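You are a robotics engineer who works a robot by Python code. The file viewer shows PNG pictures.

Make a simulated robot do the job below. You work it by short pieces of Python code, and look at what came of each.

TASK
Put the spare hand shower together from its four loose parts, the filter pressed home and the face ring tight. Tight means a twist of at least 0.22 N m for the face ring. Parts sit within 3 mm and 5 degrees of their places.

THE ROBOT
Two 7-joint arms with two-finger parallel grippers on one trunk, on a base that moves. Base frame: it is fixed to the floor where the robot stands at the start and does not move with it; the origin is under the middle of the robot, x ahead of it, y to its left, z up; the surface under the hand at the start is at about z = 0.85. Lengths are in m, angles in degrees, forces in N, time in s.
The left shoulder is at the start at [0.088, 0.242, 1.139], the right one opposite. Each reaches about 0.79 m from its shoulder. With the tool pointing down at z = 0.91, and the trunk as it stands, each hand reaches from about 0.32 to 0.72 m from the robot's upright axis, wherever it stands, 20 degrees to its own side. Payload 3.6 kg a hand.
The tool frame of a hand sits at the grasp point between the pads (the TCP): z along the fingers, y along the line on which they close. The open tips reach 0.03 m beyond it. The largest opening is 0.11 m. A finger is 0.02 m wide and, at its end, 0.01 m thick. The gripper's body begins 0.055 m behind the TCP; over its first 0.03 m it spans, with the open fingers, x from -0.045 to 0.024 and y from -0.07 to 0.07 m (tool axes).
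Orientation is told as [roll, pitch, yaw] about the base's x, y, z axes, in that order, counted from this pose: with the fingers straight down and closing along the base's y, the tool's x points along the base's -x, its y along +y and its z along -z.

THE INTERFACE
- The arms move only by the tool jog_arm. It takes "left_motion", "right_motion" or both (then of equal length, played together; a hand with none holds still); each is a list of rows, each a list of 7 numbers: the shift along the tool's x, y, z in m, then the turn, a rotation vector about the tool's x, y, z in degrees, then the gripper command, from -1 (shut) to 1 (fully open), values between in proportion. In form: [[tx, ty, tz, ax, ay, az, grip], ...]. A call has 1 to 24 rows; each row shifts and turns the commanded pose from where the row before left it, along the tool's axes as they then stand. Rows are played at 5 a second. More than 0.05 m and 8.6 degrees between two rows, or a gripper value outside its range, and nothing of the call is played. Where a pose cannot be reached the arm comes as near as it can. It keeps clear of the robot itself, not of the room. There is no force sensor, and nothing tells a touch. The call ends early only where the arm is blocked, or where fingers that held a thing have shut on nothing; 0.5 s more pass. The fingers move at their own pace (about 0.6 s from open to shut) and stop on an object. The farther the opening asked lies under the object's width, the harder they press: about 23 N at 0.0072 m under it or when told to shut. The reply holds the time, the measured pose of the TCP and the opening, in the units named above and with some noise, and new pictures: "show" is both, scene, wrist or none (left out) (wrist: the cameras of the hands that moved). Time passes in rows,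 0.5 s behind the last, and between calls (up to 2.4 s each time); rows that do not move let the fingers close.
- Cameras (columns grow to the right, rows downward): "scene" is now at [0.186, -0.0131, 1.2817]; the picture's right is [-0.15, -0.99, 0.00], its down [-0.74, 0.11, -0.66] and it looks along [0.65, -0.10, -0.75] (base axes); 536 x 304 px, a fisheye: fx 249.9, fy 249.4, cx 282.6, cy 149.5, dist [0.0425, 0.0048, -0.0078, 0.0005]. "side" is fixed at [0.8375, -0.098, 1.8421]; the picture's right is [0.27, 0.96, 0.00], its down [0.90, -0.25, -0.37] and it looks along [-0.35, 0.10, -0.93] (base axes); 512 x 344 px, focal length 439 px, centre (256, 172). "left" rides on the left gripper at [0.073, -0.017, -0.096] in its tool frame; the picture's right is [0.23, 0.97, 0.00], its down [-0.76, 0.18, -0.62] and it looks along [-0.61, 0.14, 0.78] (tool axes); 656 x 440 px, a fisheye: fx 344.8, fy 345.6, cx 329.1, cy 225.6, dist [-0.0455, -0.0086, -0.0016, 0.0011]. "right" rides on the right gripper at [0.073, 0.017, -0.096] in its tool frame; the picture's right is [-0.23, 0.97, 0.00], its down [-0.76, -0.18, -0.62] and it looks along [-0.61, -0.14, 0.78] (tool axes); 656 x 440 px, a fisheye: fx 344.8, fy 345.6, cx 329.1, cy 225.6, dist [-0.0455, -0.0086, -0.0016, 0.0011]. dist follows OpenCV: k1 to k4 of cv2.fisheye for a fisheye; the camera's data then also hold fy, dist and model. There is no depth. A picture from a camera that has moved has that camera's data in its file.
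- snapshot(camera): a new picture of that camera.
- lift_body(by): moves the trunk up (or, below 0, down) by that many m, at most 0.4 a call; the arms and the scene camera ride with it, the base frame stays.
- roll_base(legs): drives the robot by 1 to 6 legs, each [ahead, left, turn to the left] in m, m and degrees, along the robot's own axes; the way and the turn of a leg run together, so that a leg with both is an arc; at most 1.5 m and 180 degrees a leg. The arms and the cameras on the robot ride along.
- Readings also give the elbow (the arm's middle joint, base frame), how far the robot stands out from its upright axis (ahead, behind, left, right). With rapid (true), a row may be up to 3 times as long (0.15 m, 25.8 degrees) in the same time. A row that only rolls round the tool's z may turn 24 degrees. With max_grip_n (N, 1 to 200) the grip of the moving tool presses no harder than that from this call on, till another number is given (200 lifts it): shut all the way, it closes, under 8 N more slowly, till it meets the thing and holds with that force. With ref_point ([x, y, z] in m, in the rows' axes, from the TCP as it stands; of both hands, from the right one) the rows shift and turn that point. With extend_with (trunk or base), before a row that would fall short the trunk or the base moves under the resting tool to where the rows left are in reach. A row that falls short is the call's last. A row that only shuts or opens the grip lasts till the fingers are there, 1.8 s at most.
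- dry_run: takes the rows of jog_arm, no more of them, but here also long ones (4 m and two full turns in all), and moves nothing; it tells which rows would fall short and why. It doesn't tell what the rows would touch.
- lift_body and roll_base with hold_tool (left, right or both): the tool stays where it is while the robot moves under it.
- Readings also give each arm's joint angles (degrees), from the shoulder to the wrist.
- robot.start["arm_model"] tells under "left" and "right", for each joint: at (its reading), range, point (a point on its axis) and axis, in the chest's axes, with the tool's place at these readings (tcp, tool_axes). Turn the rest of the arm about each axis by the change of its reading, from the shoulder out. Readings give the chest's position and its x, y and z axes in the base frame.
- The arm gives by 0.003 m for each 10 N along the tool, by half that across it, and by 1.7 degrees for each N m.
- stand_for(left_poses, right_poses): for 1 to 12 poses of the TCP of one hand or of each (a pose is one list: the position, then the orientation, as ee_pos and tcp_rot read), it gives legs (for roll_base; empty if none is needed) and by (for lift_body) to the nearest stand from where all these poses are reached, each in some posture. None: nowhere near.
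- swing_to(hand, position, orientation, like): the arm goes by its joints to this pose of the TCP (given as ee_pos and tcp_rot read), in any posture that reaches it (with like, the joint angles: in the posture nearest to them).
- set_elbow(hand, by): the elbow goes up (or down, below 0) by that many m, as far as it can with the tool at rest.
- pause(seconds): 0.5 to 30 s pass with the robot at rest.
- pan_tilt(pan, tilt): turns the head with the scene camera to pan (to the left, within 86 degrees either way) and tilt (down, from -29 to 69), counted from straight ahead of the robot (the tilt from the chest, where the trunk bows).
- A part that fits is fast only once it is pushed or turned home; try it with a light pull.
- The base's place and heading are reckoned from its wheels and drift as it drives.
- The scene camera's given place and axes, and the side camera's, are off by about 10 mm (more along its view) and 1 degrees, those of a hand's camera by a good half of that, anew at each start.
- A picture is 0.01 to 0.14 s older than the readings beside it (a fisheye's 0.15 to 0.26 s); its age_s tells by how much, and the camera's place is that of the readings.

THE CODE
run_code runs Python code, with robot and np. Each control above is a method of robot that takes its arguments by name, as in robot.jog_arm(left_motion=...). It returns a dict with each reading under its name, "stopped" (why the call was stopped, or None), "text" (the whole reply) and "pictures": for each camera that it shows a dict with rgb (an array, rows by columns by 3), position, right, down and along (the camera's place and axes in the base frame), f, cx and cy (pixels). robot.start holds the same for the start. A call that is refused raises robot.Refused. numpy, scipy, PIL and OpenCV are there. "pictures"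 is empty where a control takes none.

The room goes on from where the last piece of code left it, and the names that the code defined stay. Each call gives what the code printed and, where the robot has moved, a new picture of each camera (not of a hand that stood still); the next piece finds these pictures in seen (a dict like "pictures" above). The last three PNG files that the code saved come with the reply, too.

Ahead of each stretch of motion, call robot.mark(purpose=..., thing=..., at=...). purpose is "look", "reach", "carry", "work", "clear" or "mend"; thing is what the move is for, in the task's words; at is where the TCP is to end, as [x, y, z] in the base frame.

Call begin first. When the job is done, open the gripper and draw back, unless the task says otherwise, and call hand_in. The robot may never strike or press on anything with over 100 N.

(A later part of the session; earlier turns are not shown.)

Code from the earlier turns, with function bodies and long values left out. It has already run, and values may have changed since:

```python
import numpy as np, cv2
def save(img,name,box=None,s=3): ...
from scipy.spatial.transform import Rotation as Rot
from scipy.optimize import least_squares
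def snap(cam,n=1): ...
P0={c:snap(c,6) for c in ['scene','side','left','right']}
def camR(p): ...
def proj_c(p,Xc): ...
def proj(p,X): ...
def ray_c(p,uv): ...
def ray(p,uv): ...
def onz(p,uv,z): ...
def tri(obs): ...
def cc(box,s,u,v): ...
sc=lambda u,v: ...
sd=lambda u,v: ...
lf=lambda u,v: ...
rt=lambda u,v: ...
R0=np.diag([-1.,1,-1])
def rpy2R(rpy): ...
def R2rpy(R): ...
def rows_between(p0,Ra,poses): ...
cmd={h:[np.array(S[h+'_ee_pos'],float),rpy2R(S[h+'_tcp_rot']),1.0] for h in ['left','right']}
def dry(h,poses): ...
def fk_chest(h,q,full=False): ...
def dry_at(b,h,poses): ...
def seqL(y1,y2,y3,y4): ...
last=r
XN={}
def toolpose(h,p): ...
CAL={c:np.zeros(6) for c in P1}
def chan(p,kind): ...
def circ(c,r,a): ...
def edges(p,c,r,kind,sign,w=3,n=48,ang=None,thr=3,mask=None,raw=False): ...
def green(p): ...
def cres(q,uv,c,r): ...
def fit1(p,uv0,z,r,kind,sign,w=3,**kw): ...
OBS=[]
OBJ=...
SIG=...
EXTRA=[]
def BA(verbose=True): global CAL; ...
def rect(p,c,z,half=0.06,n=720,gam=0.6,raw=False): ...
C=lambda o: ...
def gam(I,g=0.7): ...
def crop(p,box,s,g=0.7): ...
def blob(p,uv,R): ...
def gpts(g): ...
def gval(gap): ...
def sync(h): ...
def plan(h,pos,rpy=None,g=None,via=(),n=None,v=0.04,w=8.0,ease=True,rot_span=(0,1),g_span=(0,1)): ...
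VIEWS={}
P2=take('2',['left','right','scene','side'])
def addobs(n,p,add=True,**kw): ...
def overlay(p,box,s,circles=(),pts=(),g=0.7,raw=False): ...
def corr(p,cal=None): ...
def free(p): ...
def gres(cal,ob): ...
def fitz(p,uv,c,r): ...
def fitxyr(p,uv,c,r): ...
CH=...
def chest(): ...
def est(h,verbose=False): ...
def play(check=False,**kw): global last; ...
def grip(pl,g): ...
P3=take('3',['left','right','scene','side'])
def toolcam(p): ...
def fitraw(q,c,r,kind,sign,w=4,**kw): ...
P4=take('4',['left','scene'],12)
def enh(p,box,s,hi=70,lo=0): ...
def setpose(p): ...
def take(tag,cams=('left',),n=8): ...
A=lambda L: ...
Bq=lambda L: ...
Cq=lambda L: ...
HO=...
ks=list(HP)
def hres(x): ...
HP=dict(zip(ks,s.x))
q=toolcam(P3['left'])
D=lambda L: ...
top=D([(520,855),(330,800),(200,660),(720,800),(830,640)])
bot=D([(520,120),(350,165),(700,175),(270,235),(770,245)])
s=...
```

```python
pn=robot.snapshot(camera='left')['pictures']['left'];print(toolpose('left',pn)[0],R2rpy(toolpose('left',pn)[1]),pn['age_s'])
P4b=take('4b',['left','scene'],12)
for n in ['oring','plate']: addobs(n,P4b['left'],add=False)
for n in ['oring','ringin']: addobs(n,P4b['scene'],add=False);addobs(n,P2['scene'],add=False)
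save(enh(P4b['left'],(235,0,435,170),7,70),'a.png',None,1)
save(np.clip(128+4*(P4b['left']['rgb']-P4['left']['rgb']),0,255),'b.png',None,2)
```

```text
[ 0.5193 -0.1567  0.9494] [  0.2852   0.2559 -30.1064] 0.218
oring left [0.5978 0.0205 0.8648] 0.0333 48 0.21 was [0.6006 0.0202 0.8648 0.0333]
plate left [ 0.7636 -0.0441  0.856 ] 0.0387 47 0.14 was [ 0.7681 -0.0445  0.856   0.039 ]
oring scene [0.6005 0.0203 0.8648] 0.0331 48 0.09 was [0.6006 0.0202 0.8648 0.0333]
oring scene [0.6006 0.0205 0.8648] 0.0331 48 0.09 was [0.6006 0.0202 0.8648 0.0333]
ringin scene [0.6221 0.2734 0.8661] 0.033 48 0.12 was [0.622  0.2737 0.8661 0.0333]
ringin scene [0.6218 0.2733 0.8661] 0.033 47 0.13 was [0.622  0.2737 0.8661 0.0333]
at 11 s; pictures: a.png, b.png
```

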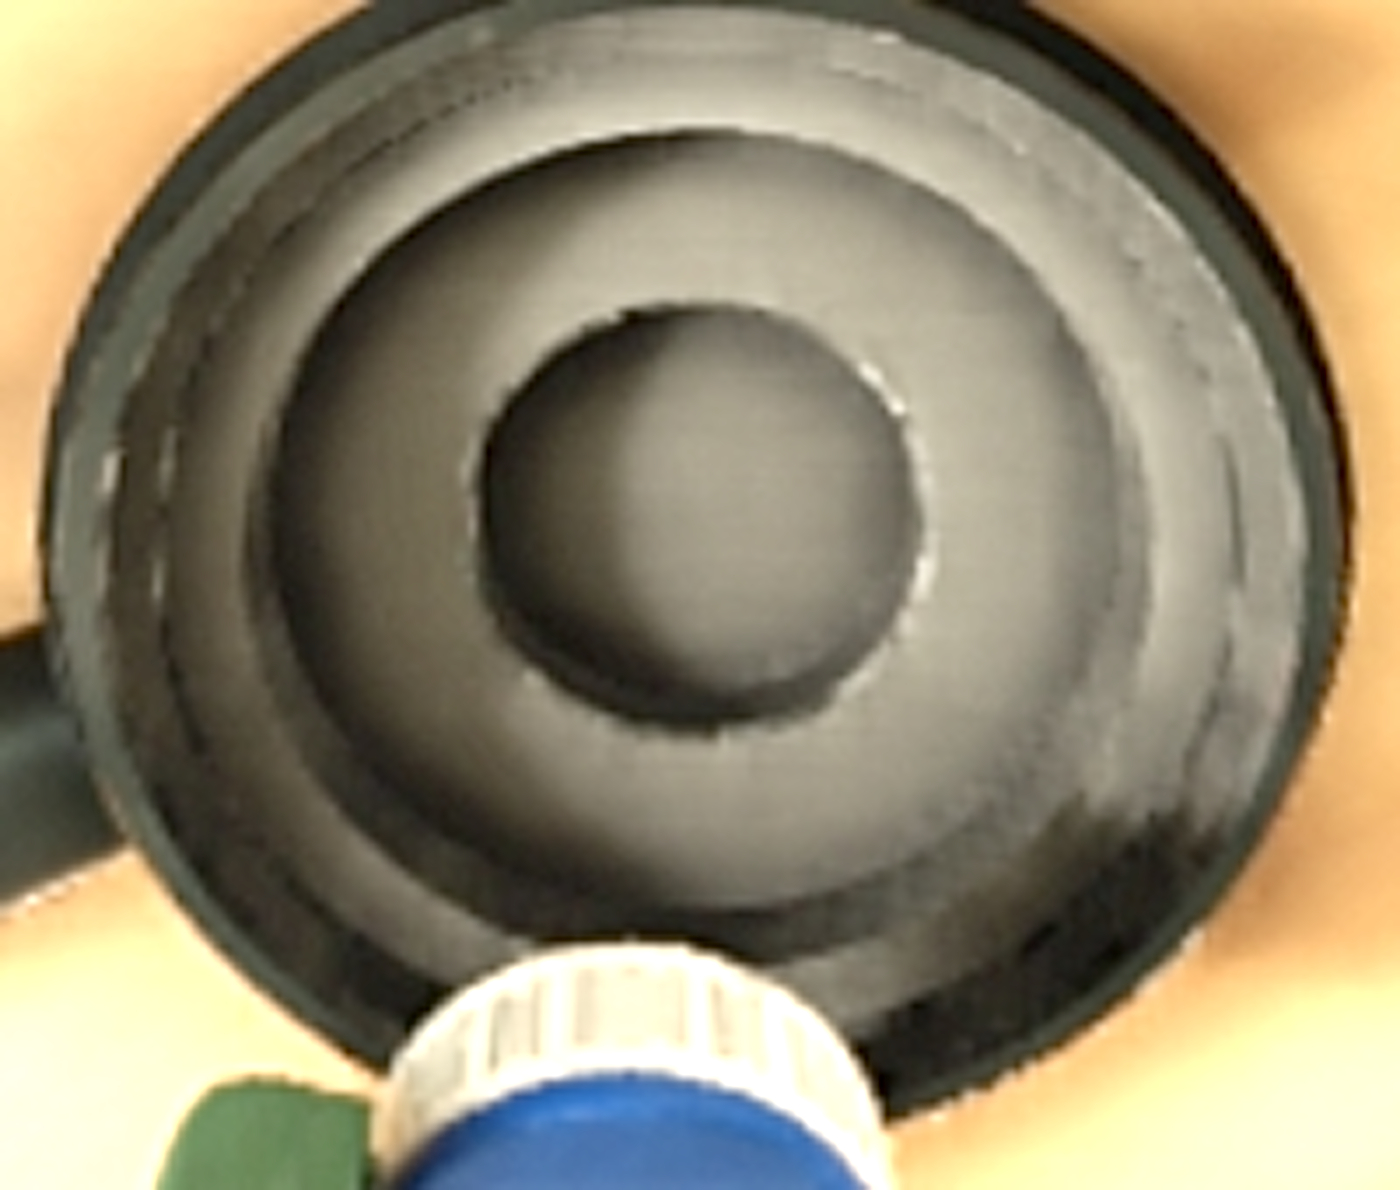

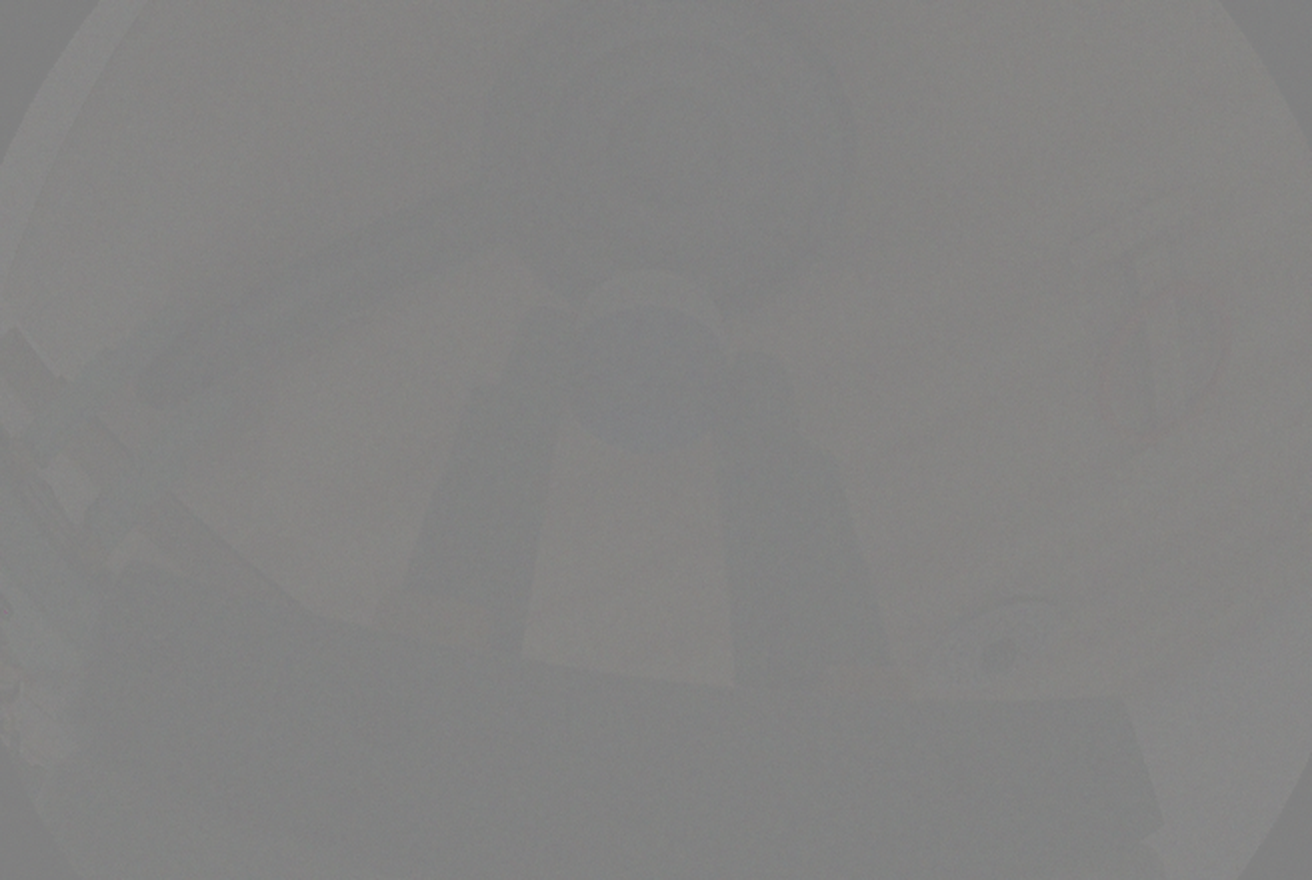

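```python
def settle(h='left',s=0.5):
    global last
    last=robot.pause(seconds=s);CH.append((np.array(last['chest position']),np.array(last['chest axes']).T))
    t,R=est(h,True);print(h,'t',last['time_s'],'at',t,R2rpy(R).round(2),'err mm',((t-cmd[h][0])*1e3).round(1),'deg',Rot.from_matrix(R@cmd[h][1].T).as_rotvec(degrees=True).round(2),'gap',last[h+'_finger_gap'],last[h+'_joint angles'])
    return t,R
settle()
P5=take('5',['left','scene'],12)
for n in ['oring','plate']: addobs(n,P5['left'],add=False)
def headfit(p,which=(('rs','zf',1),('rc','zl',1)),ang=None,mask=None):
    out=[]
    for r_,z,sg in which:
        c=np.array([HP['x'],HP['y'],HP[z]]);rr=HP[r_]
        I=p['rgb'];m=green(p)|(cv2.dilate(((I[...,2]>I[...,0]+8)|(I.mean(2)>85)).astype(np.uint8),np.ones((3,3),np.uint8))>0)
        for w in (5,2.5):
            e=edges(p,c,rr,'lum',sg,w,n=72,thr=1.0,mask=m,ang=ang);f,sd_=fitxyr(p,e,c,rr);c=f[:3];rr=f[3]
        print(r_,f,len(e),sd_);out.append((f,e))
    return out
headfit(P4['left']);hf5=headfit(P5['left'])
```

```text
[[0.5192, -0.1566, 0.9488], [0.5185, -0.1565, 0.9493], [0.5194, -0.1573, 0.9493]] [[0.28, 0.27, -30.12], [0.2, 0.3, -30.1], [0.29, 0.23, -30.14]]
left t 11.2 at [ 0.519  -0.1568  0.9492] [  0.26   0.27 -30.12] err mm [ 0.  -0.8  1.2] deg [ 0.36  0.1  -0.12] gap 0.0302 [108.3, 21.9, -97.7, 116.8, 124.7, -99.7, 94.7]
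oring left [0.5994 0.0203 0.8648] 0.0334 48 0.19 was [0.6006 0.0202 0.8648 0.0333]
plate left [ 0.7664 -0.044   0.856 ] 0.0389 48 0.16 was [ 0.7681 -0.0445  0.856   0.039 ]
rs [ 0.489  -0.1426  0.8655  0.0164] 72 0.72
rc [ 0.4888 -0.1426  0.8793  0.0303] 62 0.7
rs [ 0.4905 -0.1429  0.8655  0.0165] 72 0.68
rc [ 0.4903 -0.1429  0.8793  0.0303] 56 0.63
at 11 s; pictures: scene, side
```

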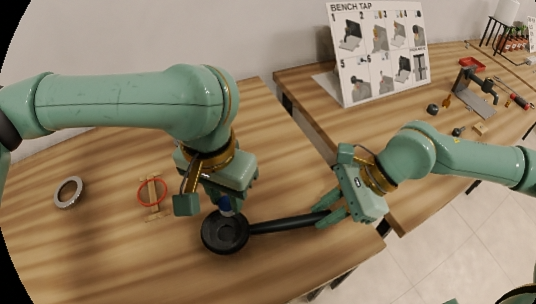

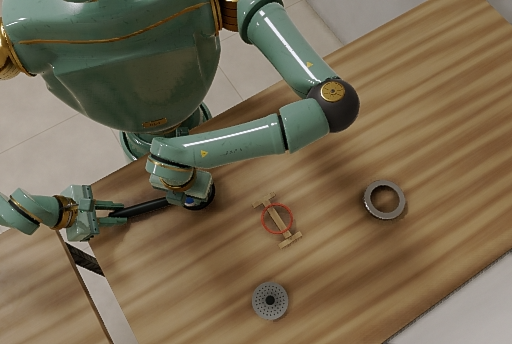

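```python
for k in ['left@2','right@2']: SIG[k]=[.002]*3+[.008]*3
free(P3['left']);free(P5['left'])
addobs('plate',P3['left']);addobs('plate',P5['left']);addobs('oring',P5['left'])
OBJ['sock']=np.array([0.4905,-0.1429,0.8655,0.0164]);OBJ['cav']=np.array([0.4905,-0.1429,0.8793,0.0304])
OBS+= [('sock',P5['left'],hf5[0][1][::2]),('cav',P5['left'],hf5[1][1][::2])]
for p,r_,z,e in HO:
    if p is not P4['left'] and (r_,z) in (('rs','zf'),('rc','zl')): OBS.append(('sock' if r_=='rs' else 'cav',p,np.repeat(e,3,0)))
EXTRA[:]=[gres,lambda cal,ob:(ob['sock'][:2]-ob['cav'][:2])/0.0001]
BA(False)
for f,e in hf5:
    q=corr(P5['left']);f,_=fitxyr(P5['left'],e,f[:3],f[3]);X=onz(q,e,f[2]);a=np.degrees(np.arctan2(X[:,1]-f[1],X[:,0]-f[0]))
    print(f);print([(int(x),round(float(y),1)) for x,y in zip(a[::2],(np.hypot(X[:,0]-f[0],X[:,1]-f[1])-f[3])[::2]*1e3)])
ims=[np.clip(rect(p,OBJ['cav'],OBJ['cav'][2],0.05,700,0.6)*1.9,0,255).astype(np.uint8) for p in [P5['left'],P3['scene']]]
for im in ims:
    for rr in (0.0304,0.036): cv2.circle(im,(350,350),int(rr*7000),(255,0,0),1)
save(np.hstack(ims),'a.png',None,1)
```

```text
plate left [ 0.7686 -0.0447  0.856 ] 0.0387 48 0.14 was [ 0.7681 -0.0445  0.856   0.039 ]
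plate left [ 0.7664 -0.044   0.856 ] 0.0389 48 0.16 was [ 0.7681 -0.0445  0.856   0.039 ]
oring left [0.5994 0.0203 0.8648] 0.0334 48 0.19 was [0.6006 0.0202 0.8648 0.0333]
scene [ 0.0022 -0.002  -0.0152  0.0025  0.0125  0.0007] +- [0.0011 0.0011 0.0011 0.0022 0.0022 0.0014]
side [-0.0013  0.0055  0.008  -0.0095  0.0058 -0.0019] +- [0.0054 0.0065 0.0023 0.0067 0.0052 0.0025]
left [ 0.0015 -0.0039  0.0094 -0.0002  0.0041 -0.0028] +- [0.0002 0.0004 0.001  0.0018 0.0013 0.001 ]
right [ 0.0015 -0.0019  0.0012 -0.0063  0.0019 -0.0042] +- [0.0002 0.0004 0.001  0.0018 0.0013 0.001 ]
base0 [ 0.0039 -0.002   0.0002] +- [0.0008 0.0011 0.0014]
grip [-0.0004 -0.0001  0.0048 -0.0013  0.0003 -0.0001  0.0004] +- [0.0001 0.0005 0.0004 0.0008 0.0004 0.0002 0.0004]
left@0 [-0.     -0.0001 -0.0002  0.0005 -0.0002 -0.0002] +- [0.0005 0.0005 0.0005 0.0011 0.001  0.001 ]
right@0 [ 0.0002  0.0002  0.0003 -0.0004 -0.0002  0.0001] +- [0.0005 0.0005 0.0005 0.001  0.001  0.001 ]
scene@0 [ 0.      0.     -0.0001 -0.0001 -0.0002  0.0003] +- [0.0005 0.0005 0.0005 0.001  0.001  0.001 ]
left@1 [ 0.0008  0.0001  0.0002 -0.0001  0.001  -0.0009] +- [0.0005 0.0005 0.0004 0.001  0.001  0.0009]
right@1 [ 0.0002  0.     -0.0003  0.0001  0.0007  0.0004] +- [0.0005 0.0005 0.0005 0.001  0.001  0.001 ]
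scene@1 [-0.0004  0.0001  0.0001  0.     -0.0002 -0.0006] +- [0.0005 0.0005 0.0005 0.001  0.0009 0.001 ]
left@2 [-0.0004 -0.0004  0.0003  0.0015  0.0005  0.0002] +- [0.0008 0.001  0.0009 0.0049 0.0035 0.0021]
right@2 [ 0.0006  0.0006 -0.0007 -0.0011  0.002   0.0031] +- [0.0016 0.0016 0.0017 0.0063 0.0064 0.0067]
scene@2 [ 0.0003 -0.0001  0.      0.0001  0.0005  0.0003] +- [0.0005 0.0005 0.0005 0.001  0.0009 0.001 ]
left@3 [-0.0003 -0.0005 -0.0002  0.0001  0.     -0.0003] +- [0.0005 0.0005 0.0005 0.0011 0.0011 0.0012]
left@5 [-0.      0.0004  0.0003 -0.0004 -0.0006  0.0008] +- [0.0004 0.0004 0.0004 0.001  0.001  0.001 ]
filter [ 0.6494 -0.2128  0.8687  0.016 ] +- [0.0008 0.0004 0.0012 0.0001]
oring [0.6015 0.0205 0.863  0.0334] +- [0.0008 0.0006 0.0012 0.0001]
plate [ 0.7694 -0.0444  0.8544  0.0391] +- [0.001  0.0006 0.0012 0.0001]
ringin [0.623  0.2747 0.8641 0.0334] +- [0.001  0.0011 0.0015 0.0002]
sock [ 0.492  -0.1435  0.8629  0.0167] +- [0.0007 0.0004 0.0015 0.0001]
cav [ 0.492  -0.1435  0.8755  0.0308] +- [0.0007 0.0004 0.0015 0.0002]
[ 0.4914 -0.1433  0.8655  0.0164]
[(0, -0.2), (9, 0.3), (19, 0.1), (29, -0.1), (40, -0.2), (49, 0.5), (60, -0.3), (70, -0.2), (79, -0.3), (89, -0.4), (100, 0.3), (110, 0.6), (120, 0.5), (129, -0.2), (139, 0.1), (149, -0.2), (159, -0.0), (169, -0.0), (179, -0.1), (-170, 0.3), (-160, 0.4), (-150, 0.3), (-140, 0.4), (-130, -0.3), (-120, -0.5), (-110, -0.9), (-100, -0.5), (-90, -0.1), (-79, 0.7), (-69, 0.5), (-60, -0.2), (-50, -0.1), (-40, 0.2), (-30, 0.3), (-20, 0.0), (-10, 0.1)]
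[ 0.4911 -0.1433  0.8793  0.0301]
[(0, 0.1), (9, 0.2), (54, -0.4), (69, 0.3), (79, -0.0), (89, 0.1), (99, -1.1), (109, -0.6), (119, -0.1), (130, 0.1), (139, 0.0), (149, 0.1), (159, -0.0), (169, 0.1), (179, 0.1), (-170, 0.0), (-160, 0.0), (-150, 0.0), (-140, -0.1), (-129, -0.9), (-120, -0.2), (-110, 0.1), (-100, 0.2), (-90, 0.0), (-80, -0.0), (-70, -0.0), (-60, -0.0), (-50, 0.1)]
at 11 s; pictures: a.png
```

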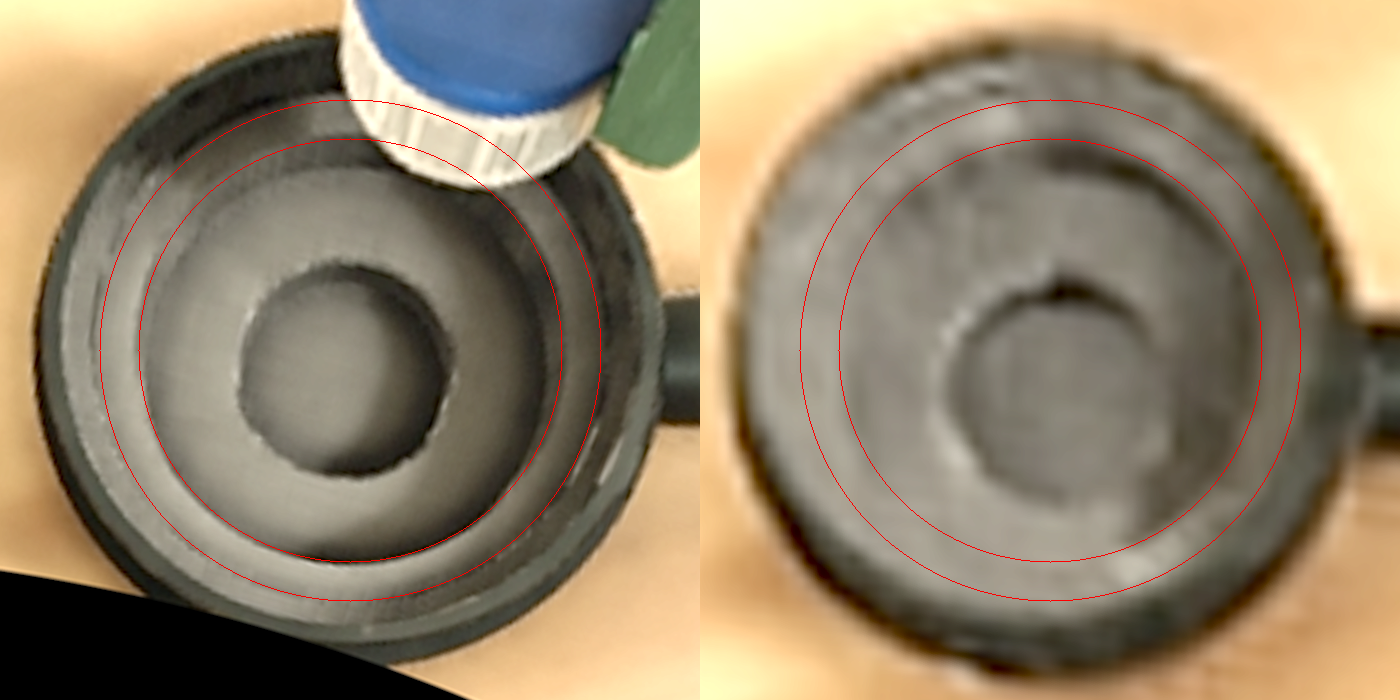

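```python
HP.update(x=0.492,y=-0.1435,zf=0.8629,zl=0.8755,rs=0.0167,rc=0.0305,zr=0.882,ri=0.0397,ro=0.042,zp=0.878)
q=toolcam(P3['left'])
s=least_squares(lambda x:np.r_[cres(q,top,[x[0],x[1],x[2]],x[3]-0.0003),cres(q,bot,[x[0],x[1],-0.0434],x[3])],[0,0,-0.022,0.016],x_scale=1e-3);print('filter in hand',s.x,np.std(s.fun));FH=s.x
def hold(pl,n=1): return pl+[pl[-1]]*n
robot.mark(purpose='carry',thing='filter',at=[0.492,-0.1435,0.898])
play(left=hold(plan('left',[0.4921,-0.1432,0.9095],[0,0,-30],via=[[0.4921,-0.1432,0.945]],n=6),2))
P6=take('6',['left','scene'],12)
def intool(p,X):
    t,R=p['tool'];return R0@(R.T@(np.array(X)-t))
hf=headfit(P6['left'],(('rc','zl',1),),ang=np.arange(75,235,3))
print('cavity in tool',intool(P6['left'],hf[0][0][:3]),'socket',intool(P6['left'],[*hf[0][0][:2],HP['zf']]))
save(enh(P6['left'],(200,70,460,290),5,110),'a.png',None,1)
```

```text
filter in hand [-0.0003 -0.0001 -0.0229  0.0158] 0.3194803692062491
    [[0.493, -0.1442, 0.911], [0.4916, -0.143, 0.9096], [0.492, -0.1441, 0.9118]] [[0.3, 0.18, -30.16], [0.2, 0.3, -30.1], [0.23, 0.27, -30.04]]
left t 12.8 at [ 0.4922 -0.1438  0.9108] [  0.25   0.25 -30.1 ] err mm [ 0.1 -0.6  1.3] deg [ 0.34  0.09 -0.1 ] gap 0.0302 q [103.4, 24.0, -100.1, 123.3, 116.9, -97.8, 99.1]
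rc [ 0.4916 -0.1428  0.8755  0.0306] 52 0.47
cavity in tool [-0.0009  0.0004 -0.0353] socket [-0.0008  0.0003 -0.0479]
at 13 s; pictures: scene, left, side, a.png
```

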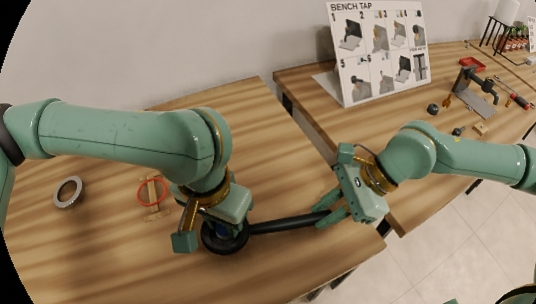

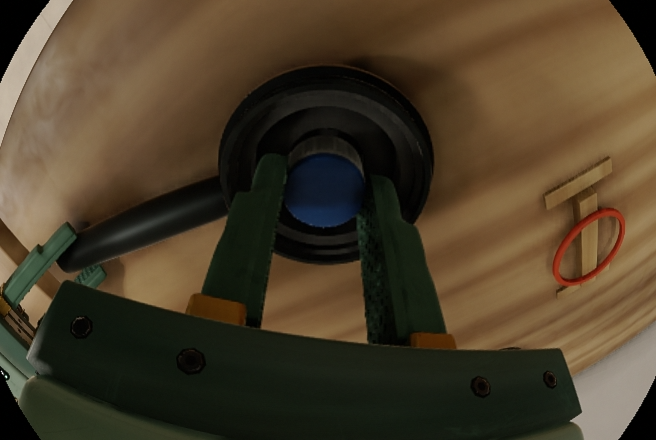

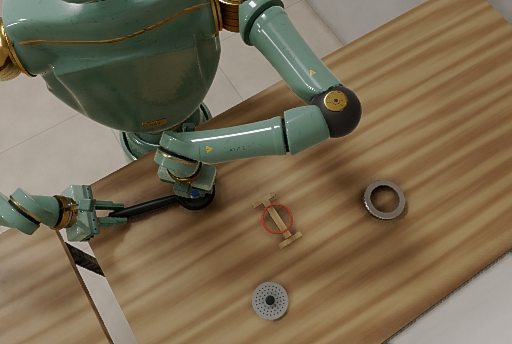

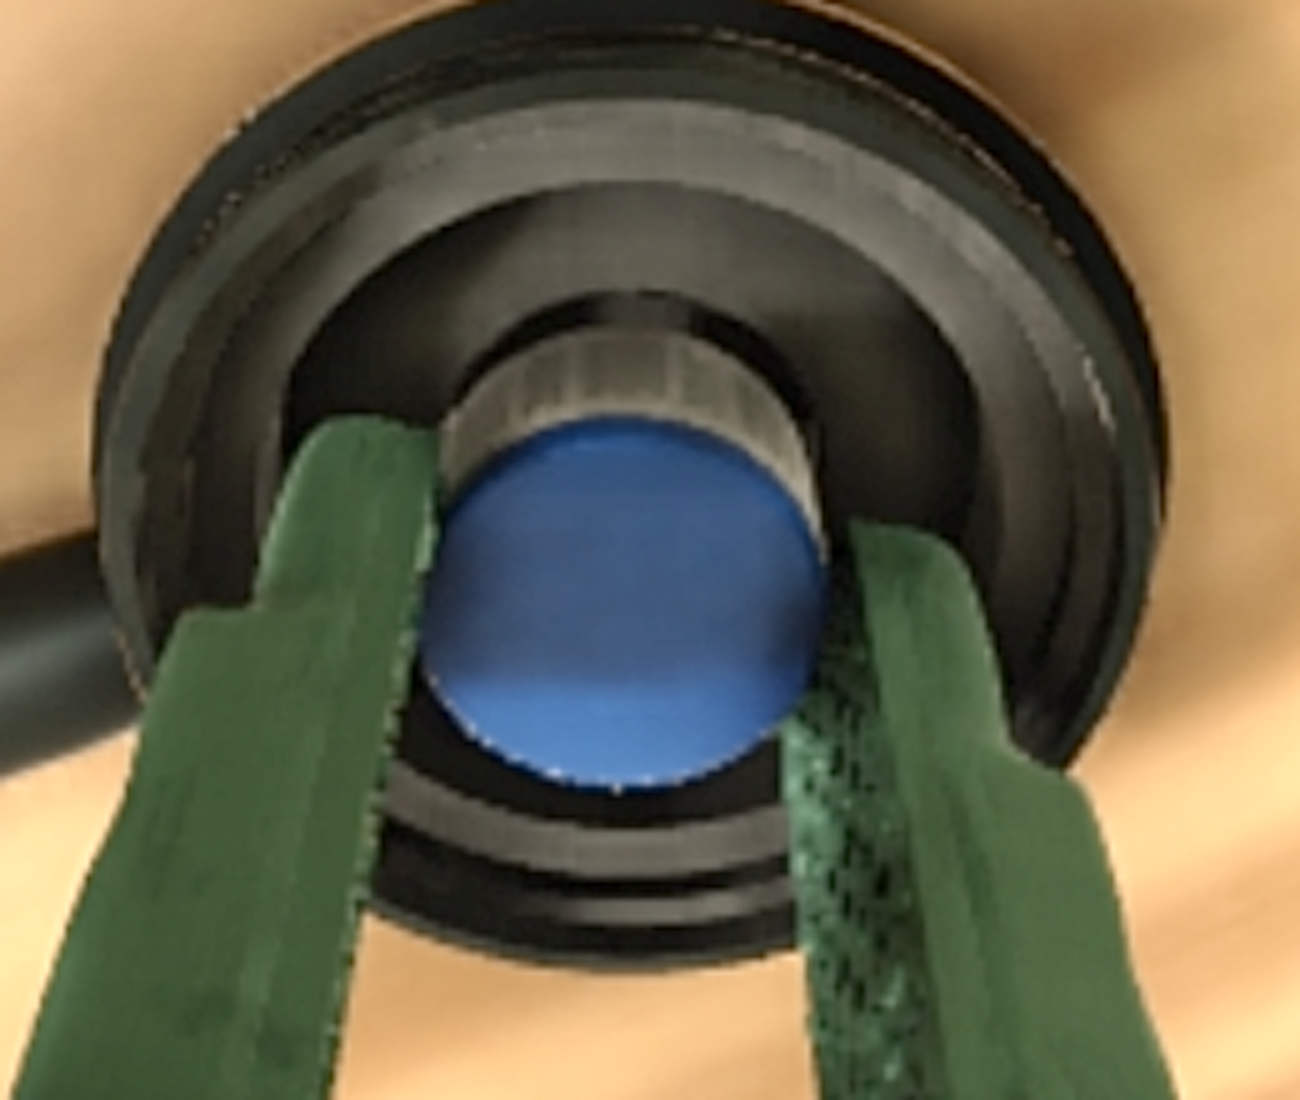

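```python
robot.mark(purpose='work',thing='filter',at=[0.4919,-0.1432,0.897])
pl=plan('left',[0.4919,-0.1427,0.892],[0,0,-30],via=[[0.4919,-0.1427,0.908]],n=6)
play(left=hold(pl,1))
P7=take('7',['left','scene'],12)
print(fitraw(toolcam(P6['left']),[0,0,-0.0229],0.016,'blue',-1),fitraw(toolcam(P7['left']),[0,0,-0.0229],0.016,'blue',-1))
hf=headfit(P7['left'],(('rc','zl',1),),ang=np.arange(75,235,3))
addobs('oring',P6['left'],add=False);addobs('oring',P7['left'],add=False)
save(enh(P7['left'],(200,70,460,290),5,110),'a.png',None,1)
```

```text
[[0.4922, -0.1442, 0.8988], [0.4918, -0.1435, 0.8972], [0.4922, -0.1438, 0.8987]] [[0.36, -0.03, -30.24], [0.4, 0.1, -30.0], [0.34, 0.11, -30.13]]
left t 14.3 at [ 0.4921 -0.1438  0.8983] [  0.37   0.06 -30.12] err mm [ 0.2 -1.1  6.3] deg [ 0.35 -0.13 -0.12] gap 0.0302 q [101.7, 23.9, -101.0, 123.0, 114.3, -97.2, 98.9]
(array([-0.0005,  0.    , -0.0229]), np.float64(0.01574), 25, np.float64(0.4)) (array([-0.0005, -0.    , -0.0229]), np.float64(0.01566), 33, np.float64(0.47))
rc [ 0.4921 -0.1436  0.8755  0.0308] 53 0.44
oring left [0.6007 0.0203 0.863 ] 0.0334 48 0.2 was [0.6015 0.0205 0.863  0.0334]
oring left [0.6016 0.021  0.863 ] 0.0337 48 0.17 was [0.6015 0.0205 0.863  0.0334]
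at 14 s; pictures: scene, left, side, a.png
```

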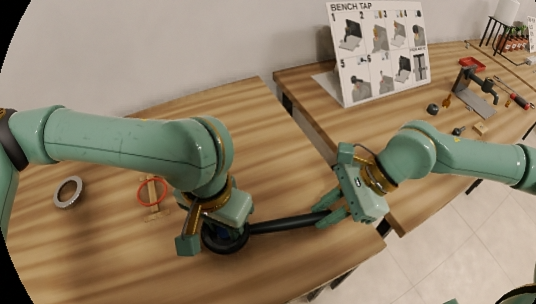

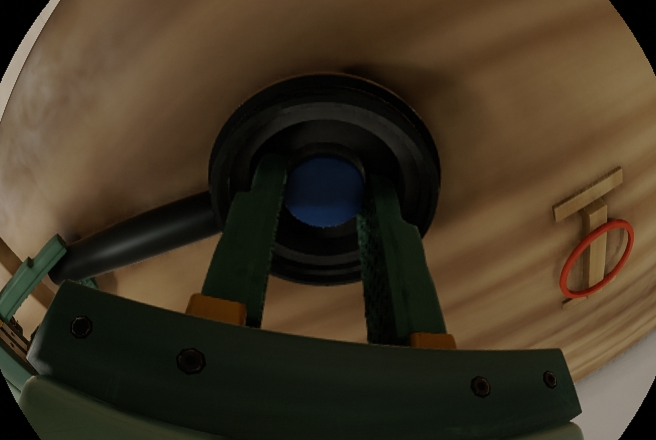

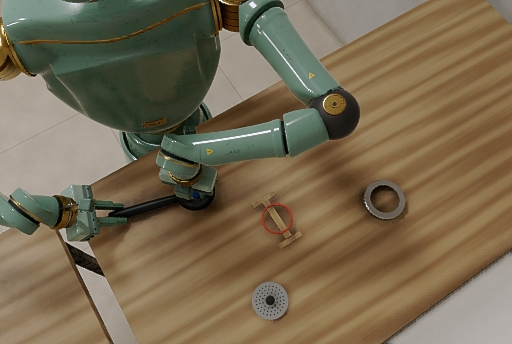

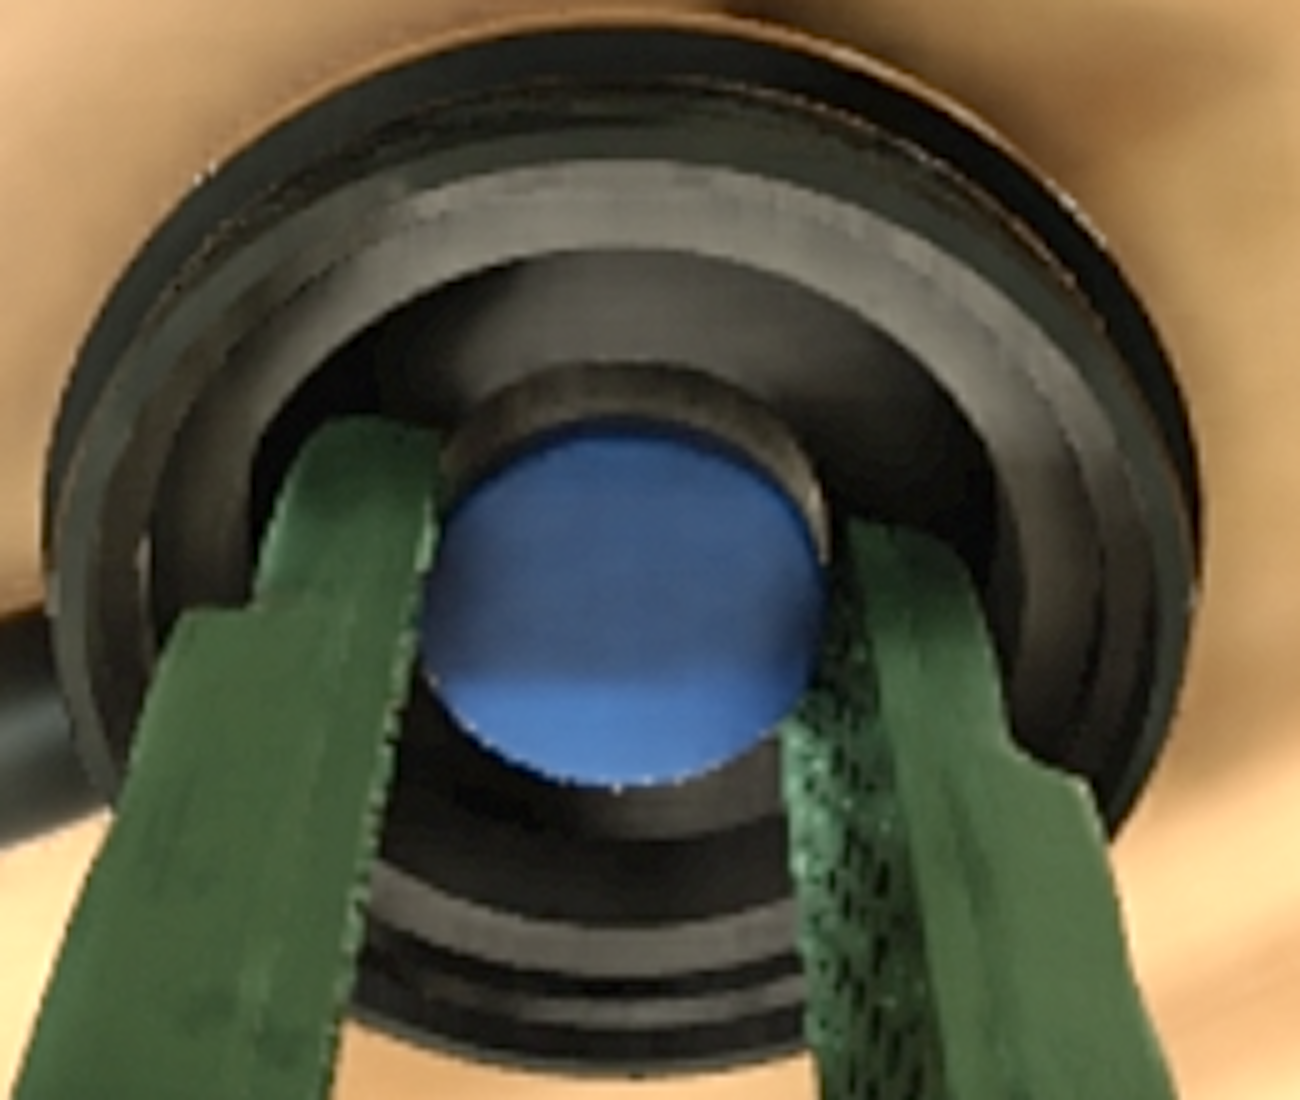

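```python
robot.mark(purpose='work',thing='filter',at=[0.4919,-0.1432,0.897])
play(left=hold(plan('left',[0.4919,-0.1427,0.8875],n=2),1))
P8=take('8',['left','scene'],12)
print(fitraw(toolcam(P8['left']),[0,0,-0.0229],0.016,'blue',-1))
def head_in_tool(p,z0,rc=0.0306):
    q=toolcam(p);I=p['rgb'];m=green(p)|(cv2.dilate(((I[...,2]>I[...,0]+8)).astype(np.uint8),np.ones((3,3),np.uint8))>0);c=np.array([0,0,z0])
    for w in (4,2):
        e=edges(q,c,rc,'lum',1,w,ang=np.r_[np.arange(-25,25,2),np.arange(125,235,3)],thr=1.0,mask=m,raw=True)
        s=least_squares(lambda x:cres(q,e,x,rc),c,x_scale=1e-3,loss='soft_l1',f_scale=0.3);c=s.x
    return c,len(e),round(np.std(s.fun),2)
for p,z0 in ((P6,-0.035),(P7,-0.0228),(P8,-0.022)): print(head_in_tool(p['left'],z0))
save(enh(P8['left'],(200,70,460,290),5,110),'a.png',None,1)
```

```text
[[0.4921, -0.1442, 0.8985], [0.4917, -0.1436, 0.897], [0.4928, -0.1434, 0.898]] [[0.4, -0.1, -30.26], [0.4, 0.0, -30.1], [0.45, 0.08, -30.15]]
left t 15.0 at [ 0.4922 -0.1437  0.8979] [  0.42  -0.01 -30.17] err mm [ 0.3 -1.  10.4] deg [ 0.36 -0.21 -0.17] gap 0.0302 q [101.7, 23.9, -101.1, 122.9, 114.2, -97.2, 98.8]
(array([-0.0005,  0.    , -0.0229]), np.float64(0.01564), 34, np.float64(0.46))
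(array([-0.0013,  0.0002, -0.034 ]), 62, np.float64(0.32))
(array([-0.0008, -0.0001, -0.0213]), 62, np.float64(0.22))
(array([-0.0006, -0.0001, -0.0214]), 62, np.float64(0.19))
at 15 s; pictures: scene, side, a.png
```

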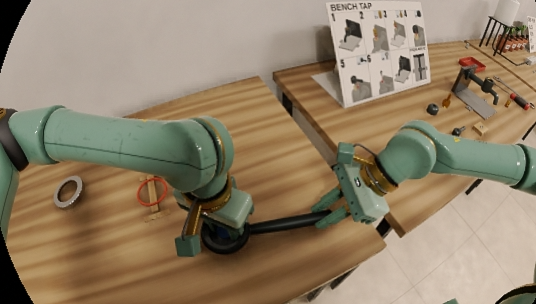

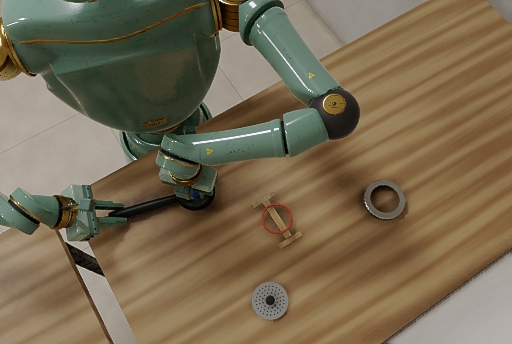

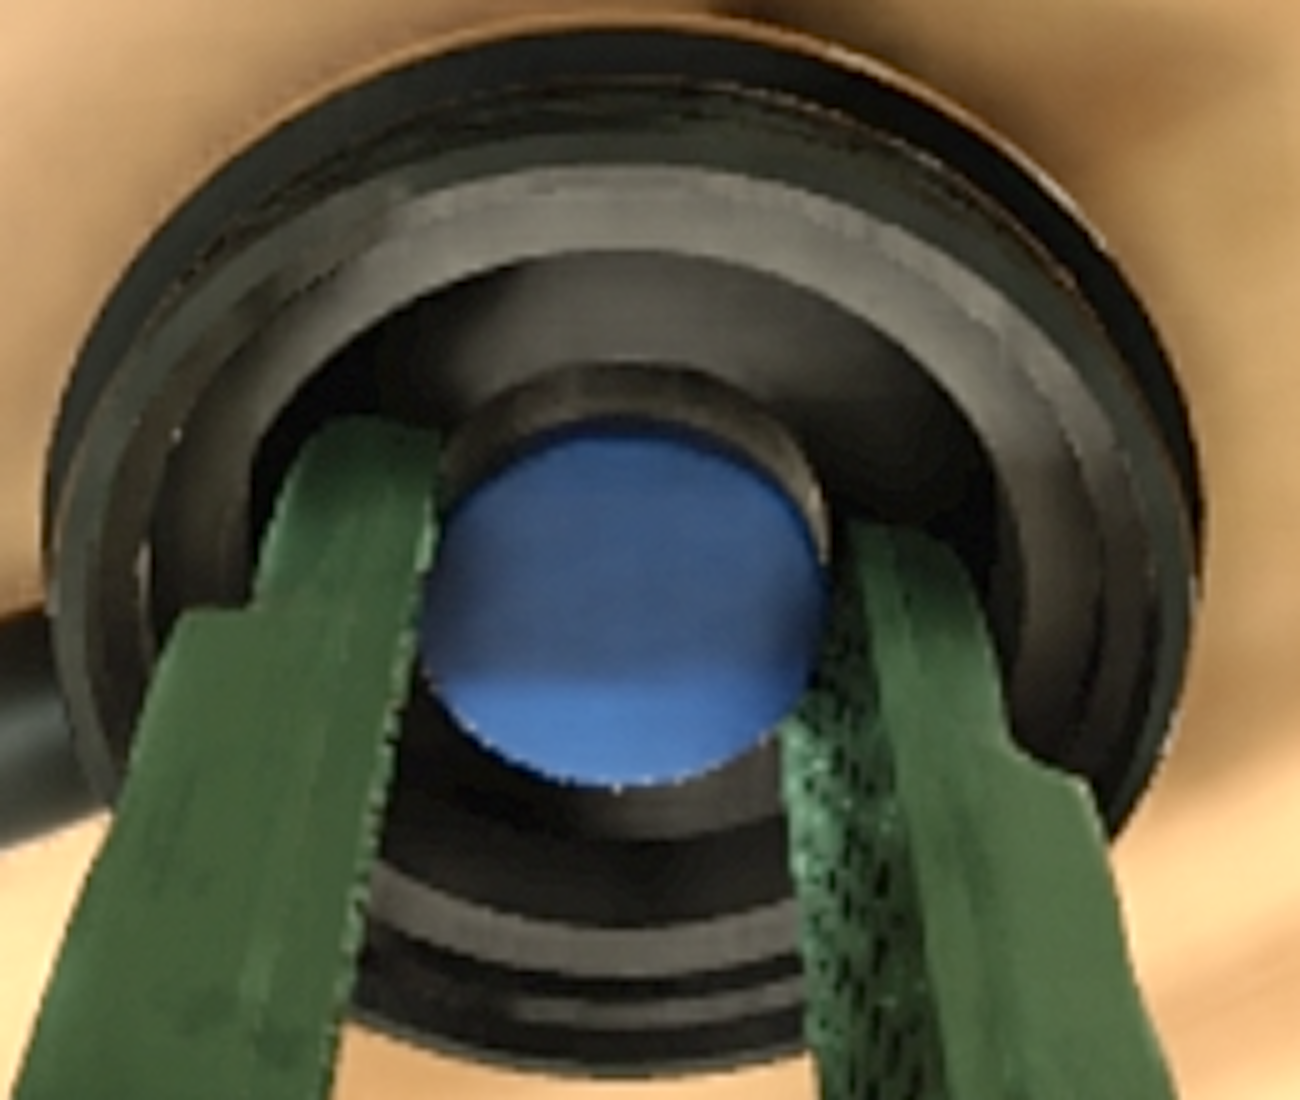

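```python
robot.mark(purpose='work',thing='filter',at=[0.4919,-0.1432,0.9005])
play(left=hold(plan('left',[0.4919,-0.1429,0.9005],n=3),2))
P9=take('9',['left','scene'],12)
print(fitraw(toolcam(P9['left']),[0,0,-0.0229],0.016,'blue',-1))
print(head_in_tool(P9['left'],-0.022))
addobs('oring',P8['left'],add=False);addobs('oring',P9['left'],add=False,w=5)
print(est('right',True)[0])
save(enh(P9['left'],(200,70,460,290),5,110),'a.png',None,1)
```

```text
[[0.4917, -0.1432, 0.9004], [0.4915, -0.1425, 0.9004], [0.4918, -0.1428, 0.901]] [[0.34, 0.3, -30.07], [0.4, 0.3, -30.2], [0.48, 0.24, -30.13]]
left t 16.1 at [ 0.4917 -0.1429  0.9006] [  0.41   0.28 -30.13] err mm [-0.2  0.   0.1] deg [ 0.49  0.04 -0.13] gap 0.0302 q [102.3, 23.9, -101.1, 123.1, 114.9, -97.2, 98.9]
(array([-0.0004, -0.0001, -0.0229]), np.float64(0.0156), 32, np.float64(0.34))
(array([-0.0007, -0.0003, -0.0213]), 62, np.float64(0.21))
oring left [0.6011 0.0204 0.863 ] 0.0335 48 0.18 was [0.6015 0.0205 0.863  0.0334]
oring left [0.6021 0.0222 0.863 ] 0.0339 48 0.21 was [0.6015 0.0205 0.863  0.0334]
    [[0.4988, -0.333, 0.8846], [0.497, -0.3332, 0.8842], [0.4977, -0.3334, 0.8855]] [[-0.09, 40.24, -88.04], [-0.2, 40.3, -88.2], [0.02, 40.32, -88.06]]
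[ 0.4978 -0.3332  0.8848]
at 16 s; pictures: scene, side, a.png
```

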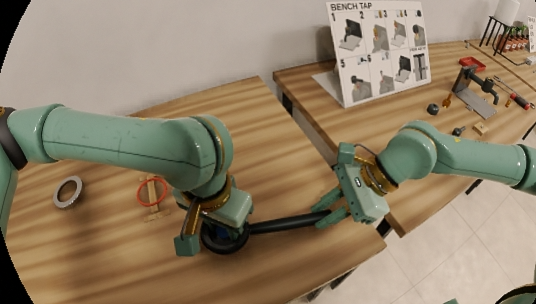

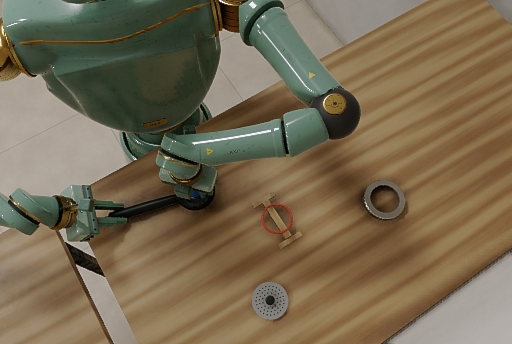

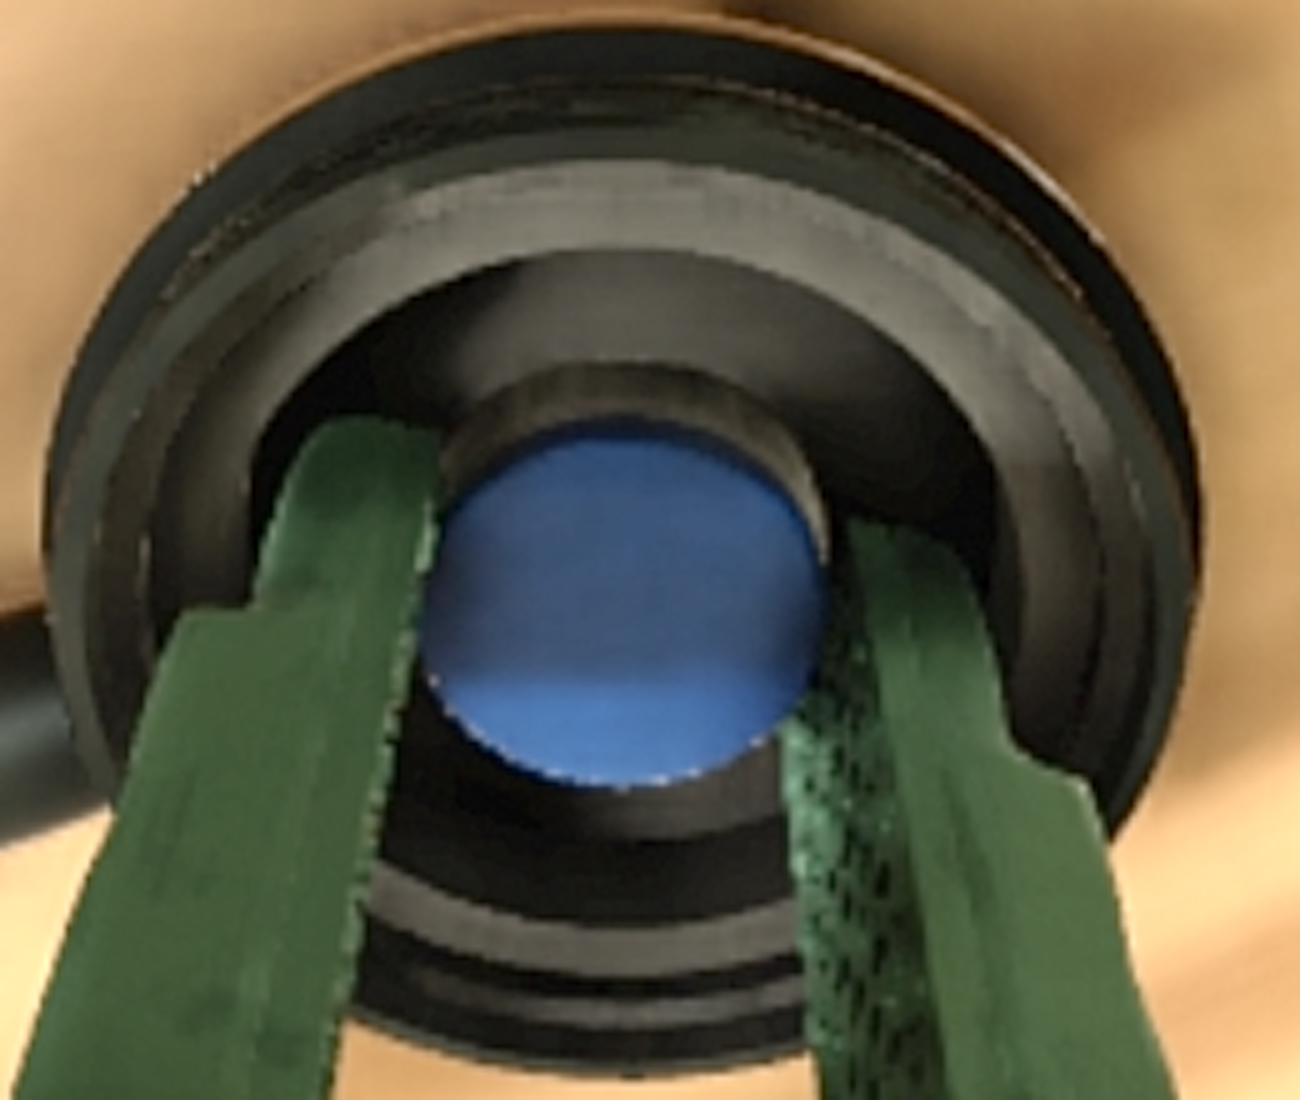

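```python
def chain(h,*segs):
    keep=[cmd[h][0].copy(),cmd[h][1].copy(),cmd[h][2]];out=[]
    for kw in segs:
        o=plan(h,**kw);out+=o;cmd[h]=[o[-1][0].copy(),o[-1][1].copy(),o[-1][2]]
    cmd[h]=keep;return out
robot.mark(purpose='clear',thing='filter',at=[0.4919,-0.1432,0.898])
play(left=grip(plan('left',[0.4919,-0.143,0.8965],n=1),gval(0.0365)))
print(last['left_finger_gap'])
if last['left_finger_gap']>0.0335:
    robot.mark(purpose='reach',thing='seal ring',at=[0.6015,0.0205,0.891])
    pl=plan('left',[0.6015,0.0205,0.925],[0,0,10],gval(0.088),via=[[0.4919,-0.143,0.96],[0.4919,-0.143,0.975],[0.59,0.003,0.965]],v=0.028,rot_span=(0.15,0.95),g_span=(0.25,0.8))
    print(np.array([p[0] for p in pl]))
    play(left=hold(pl,2),check=True)
    P10=take('10',['left','scene','side'],10)
    addobs('oring',P10['left'],add=False,w=5)
    save(np.hstack([enh(P10['scene'],(195,202,255,262),12,110),enh(P10['side'],(170,165,220,215),14.4,110)]),'a.png',None,1)
```

```text
[[0.492, -0.1424, 0.8973], [0.4918, -0.1435, 0.8974], [0.491, -0.1432, 0.8986]] [[0.19, 0.25, -30.05], [0.4, 0.3, -30.0], [0.25, 0.25, -29.96]]
left t 16.8 at [ 0.4916 -0.143   0.8978] [  0.28   0.27 -30.  ] err mm [-0.3 -0.   1.3] deg [ 0.38  0.09 -0.  ] gap 0.0364 q [101.9, 23.9, -101.2, 123.1, 114.4, -96.9, 99.0]
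0.0364
[[ 0.492  -0.1429  0.9094]
 [ 0.4942 -0.1396  0.9346]
 [ 0.5038 -0.1252  0.9528]
 [ 0.5176 -0.1047  0.9597]
 [ 0.5319 -0.0834  0.9612]
 [ 0.5462 -0.0621  0.9599]
 [ 0.5604 -0.0409  0.9566]
 [ 0.5744 -0.0201  0.9512]
 [ 0.588   0.0002  0.943 ]
 [ 0.5978  0.015   0.9328]
 [ 0.6015  0.0205  0.925 ]]
    [[0.6005, 0.0207, 0.9276], [0.6003, 0.0203, 0.9263], [0.5998, 0.0198, 0.9269]] [[0.32, -0.36, 9.91], [0.3, -0.3, 10.0], [0.22, -0.25, 10.03]]
left t 20.1 at [0.6002 0.0203 0.9269] [ 0.28 -0.31  9.98] err mm [-1.3 -0.2  1.9] deg [ 0.33 -0.25 -0.02] gap 0.0887 q [107.8, 48.8, -102.9, 111.2, 120.9, -97.6, 101.6]
oring left [0.6011 0.0216 0.863 ] 0.034 40 0.53 was [0.6015 0.0205 0.863  0.0334]
at 20 s; pictures: scene, left, side, a.png
```

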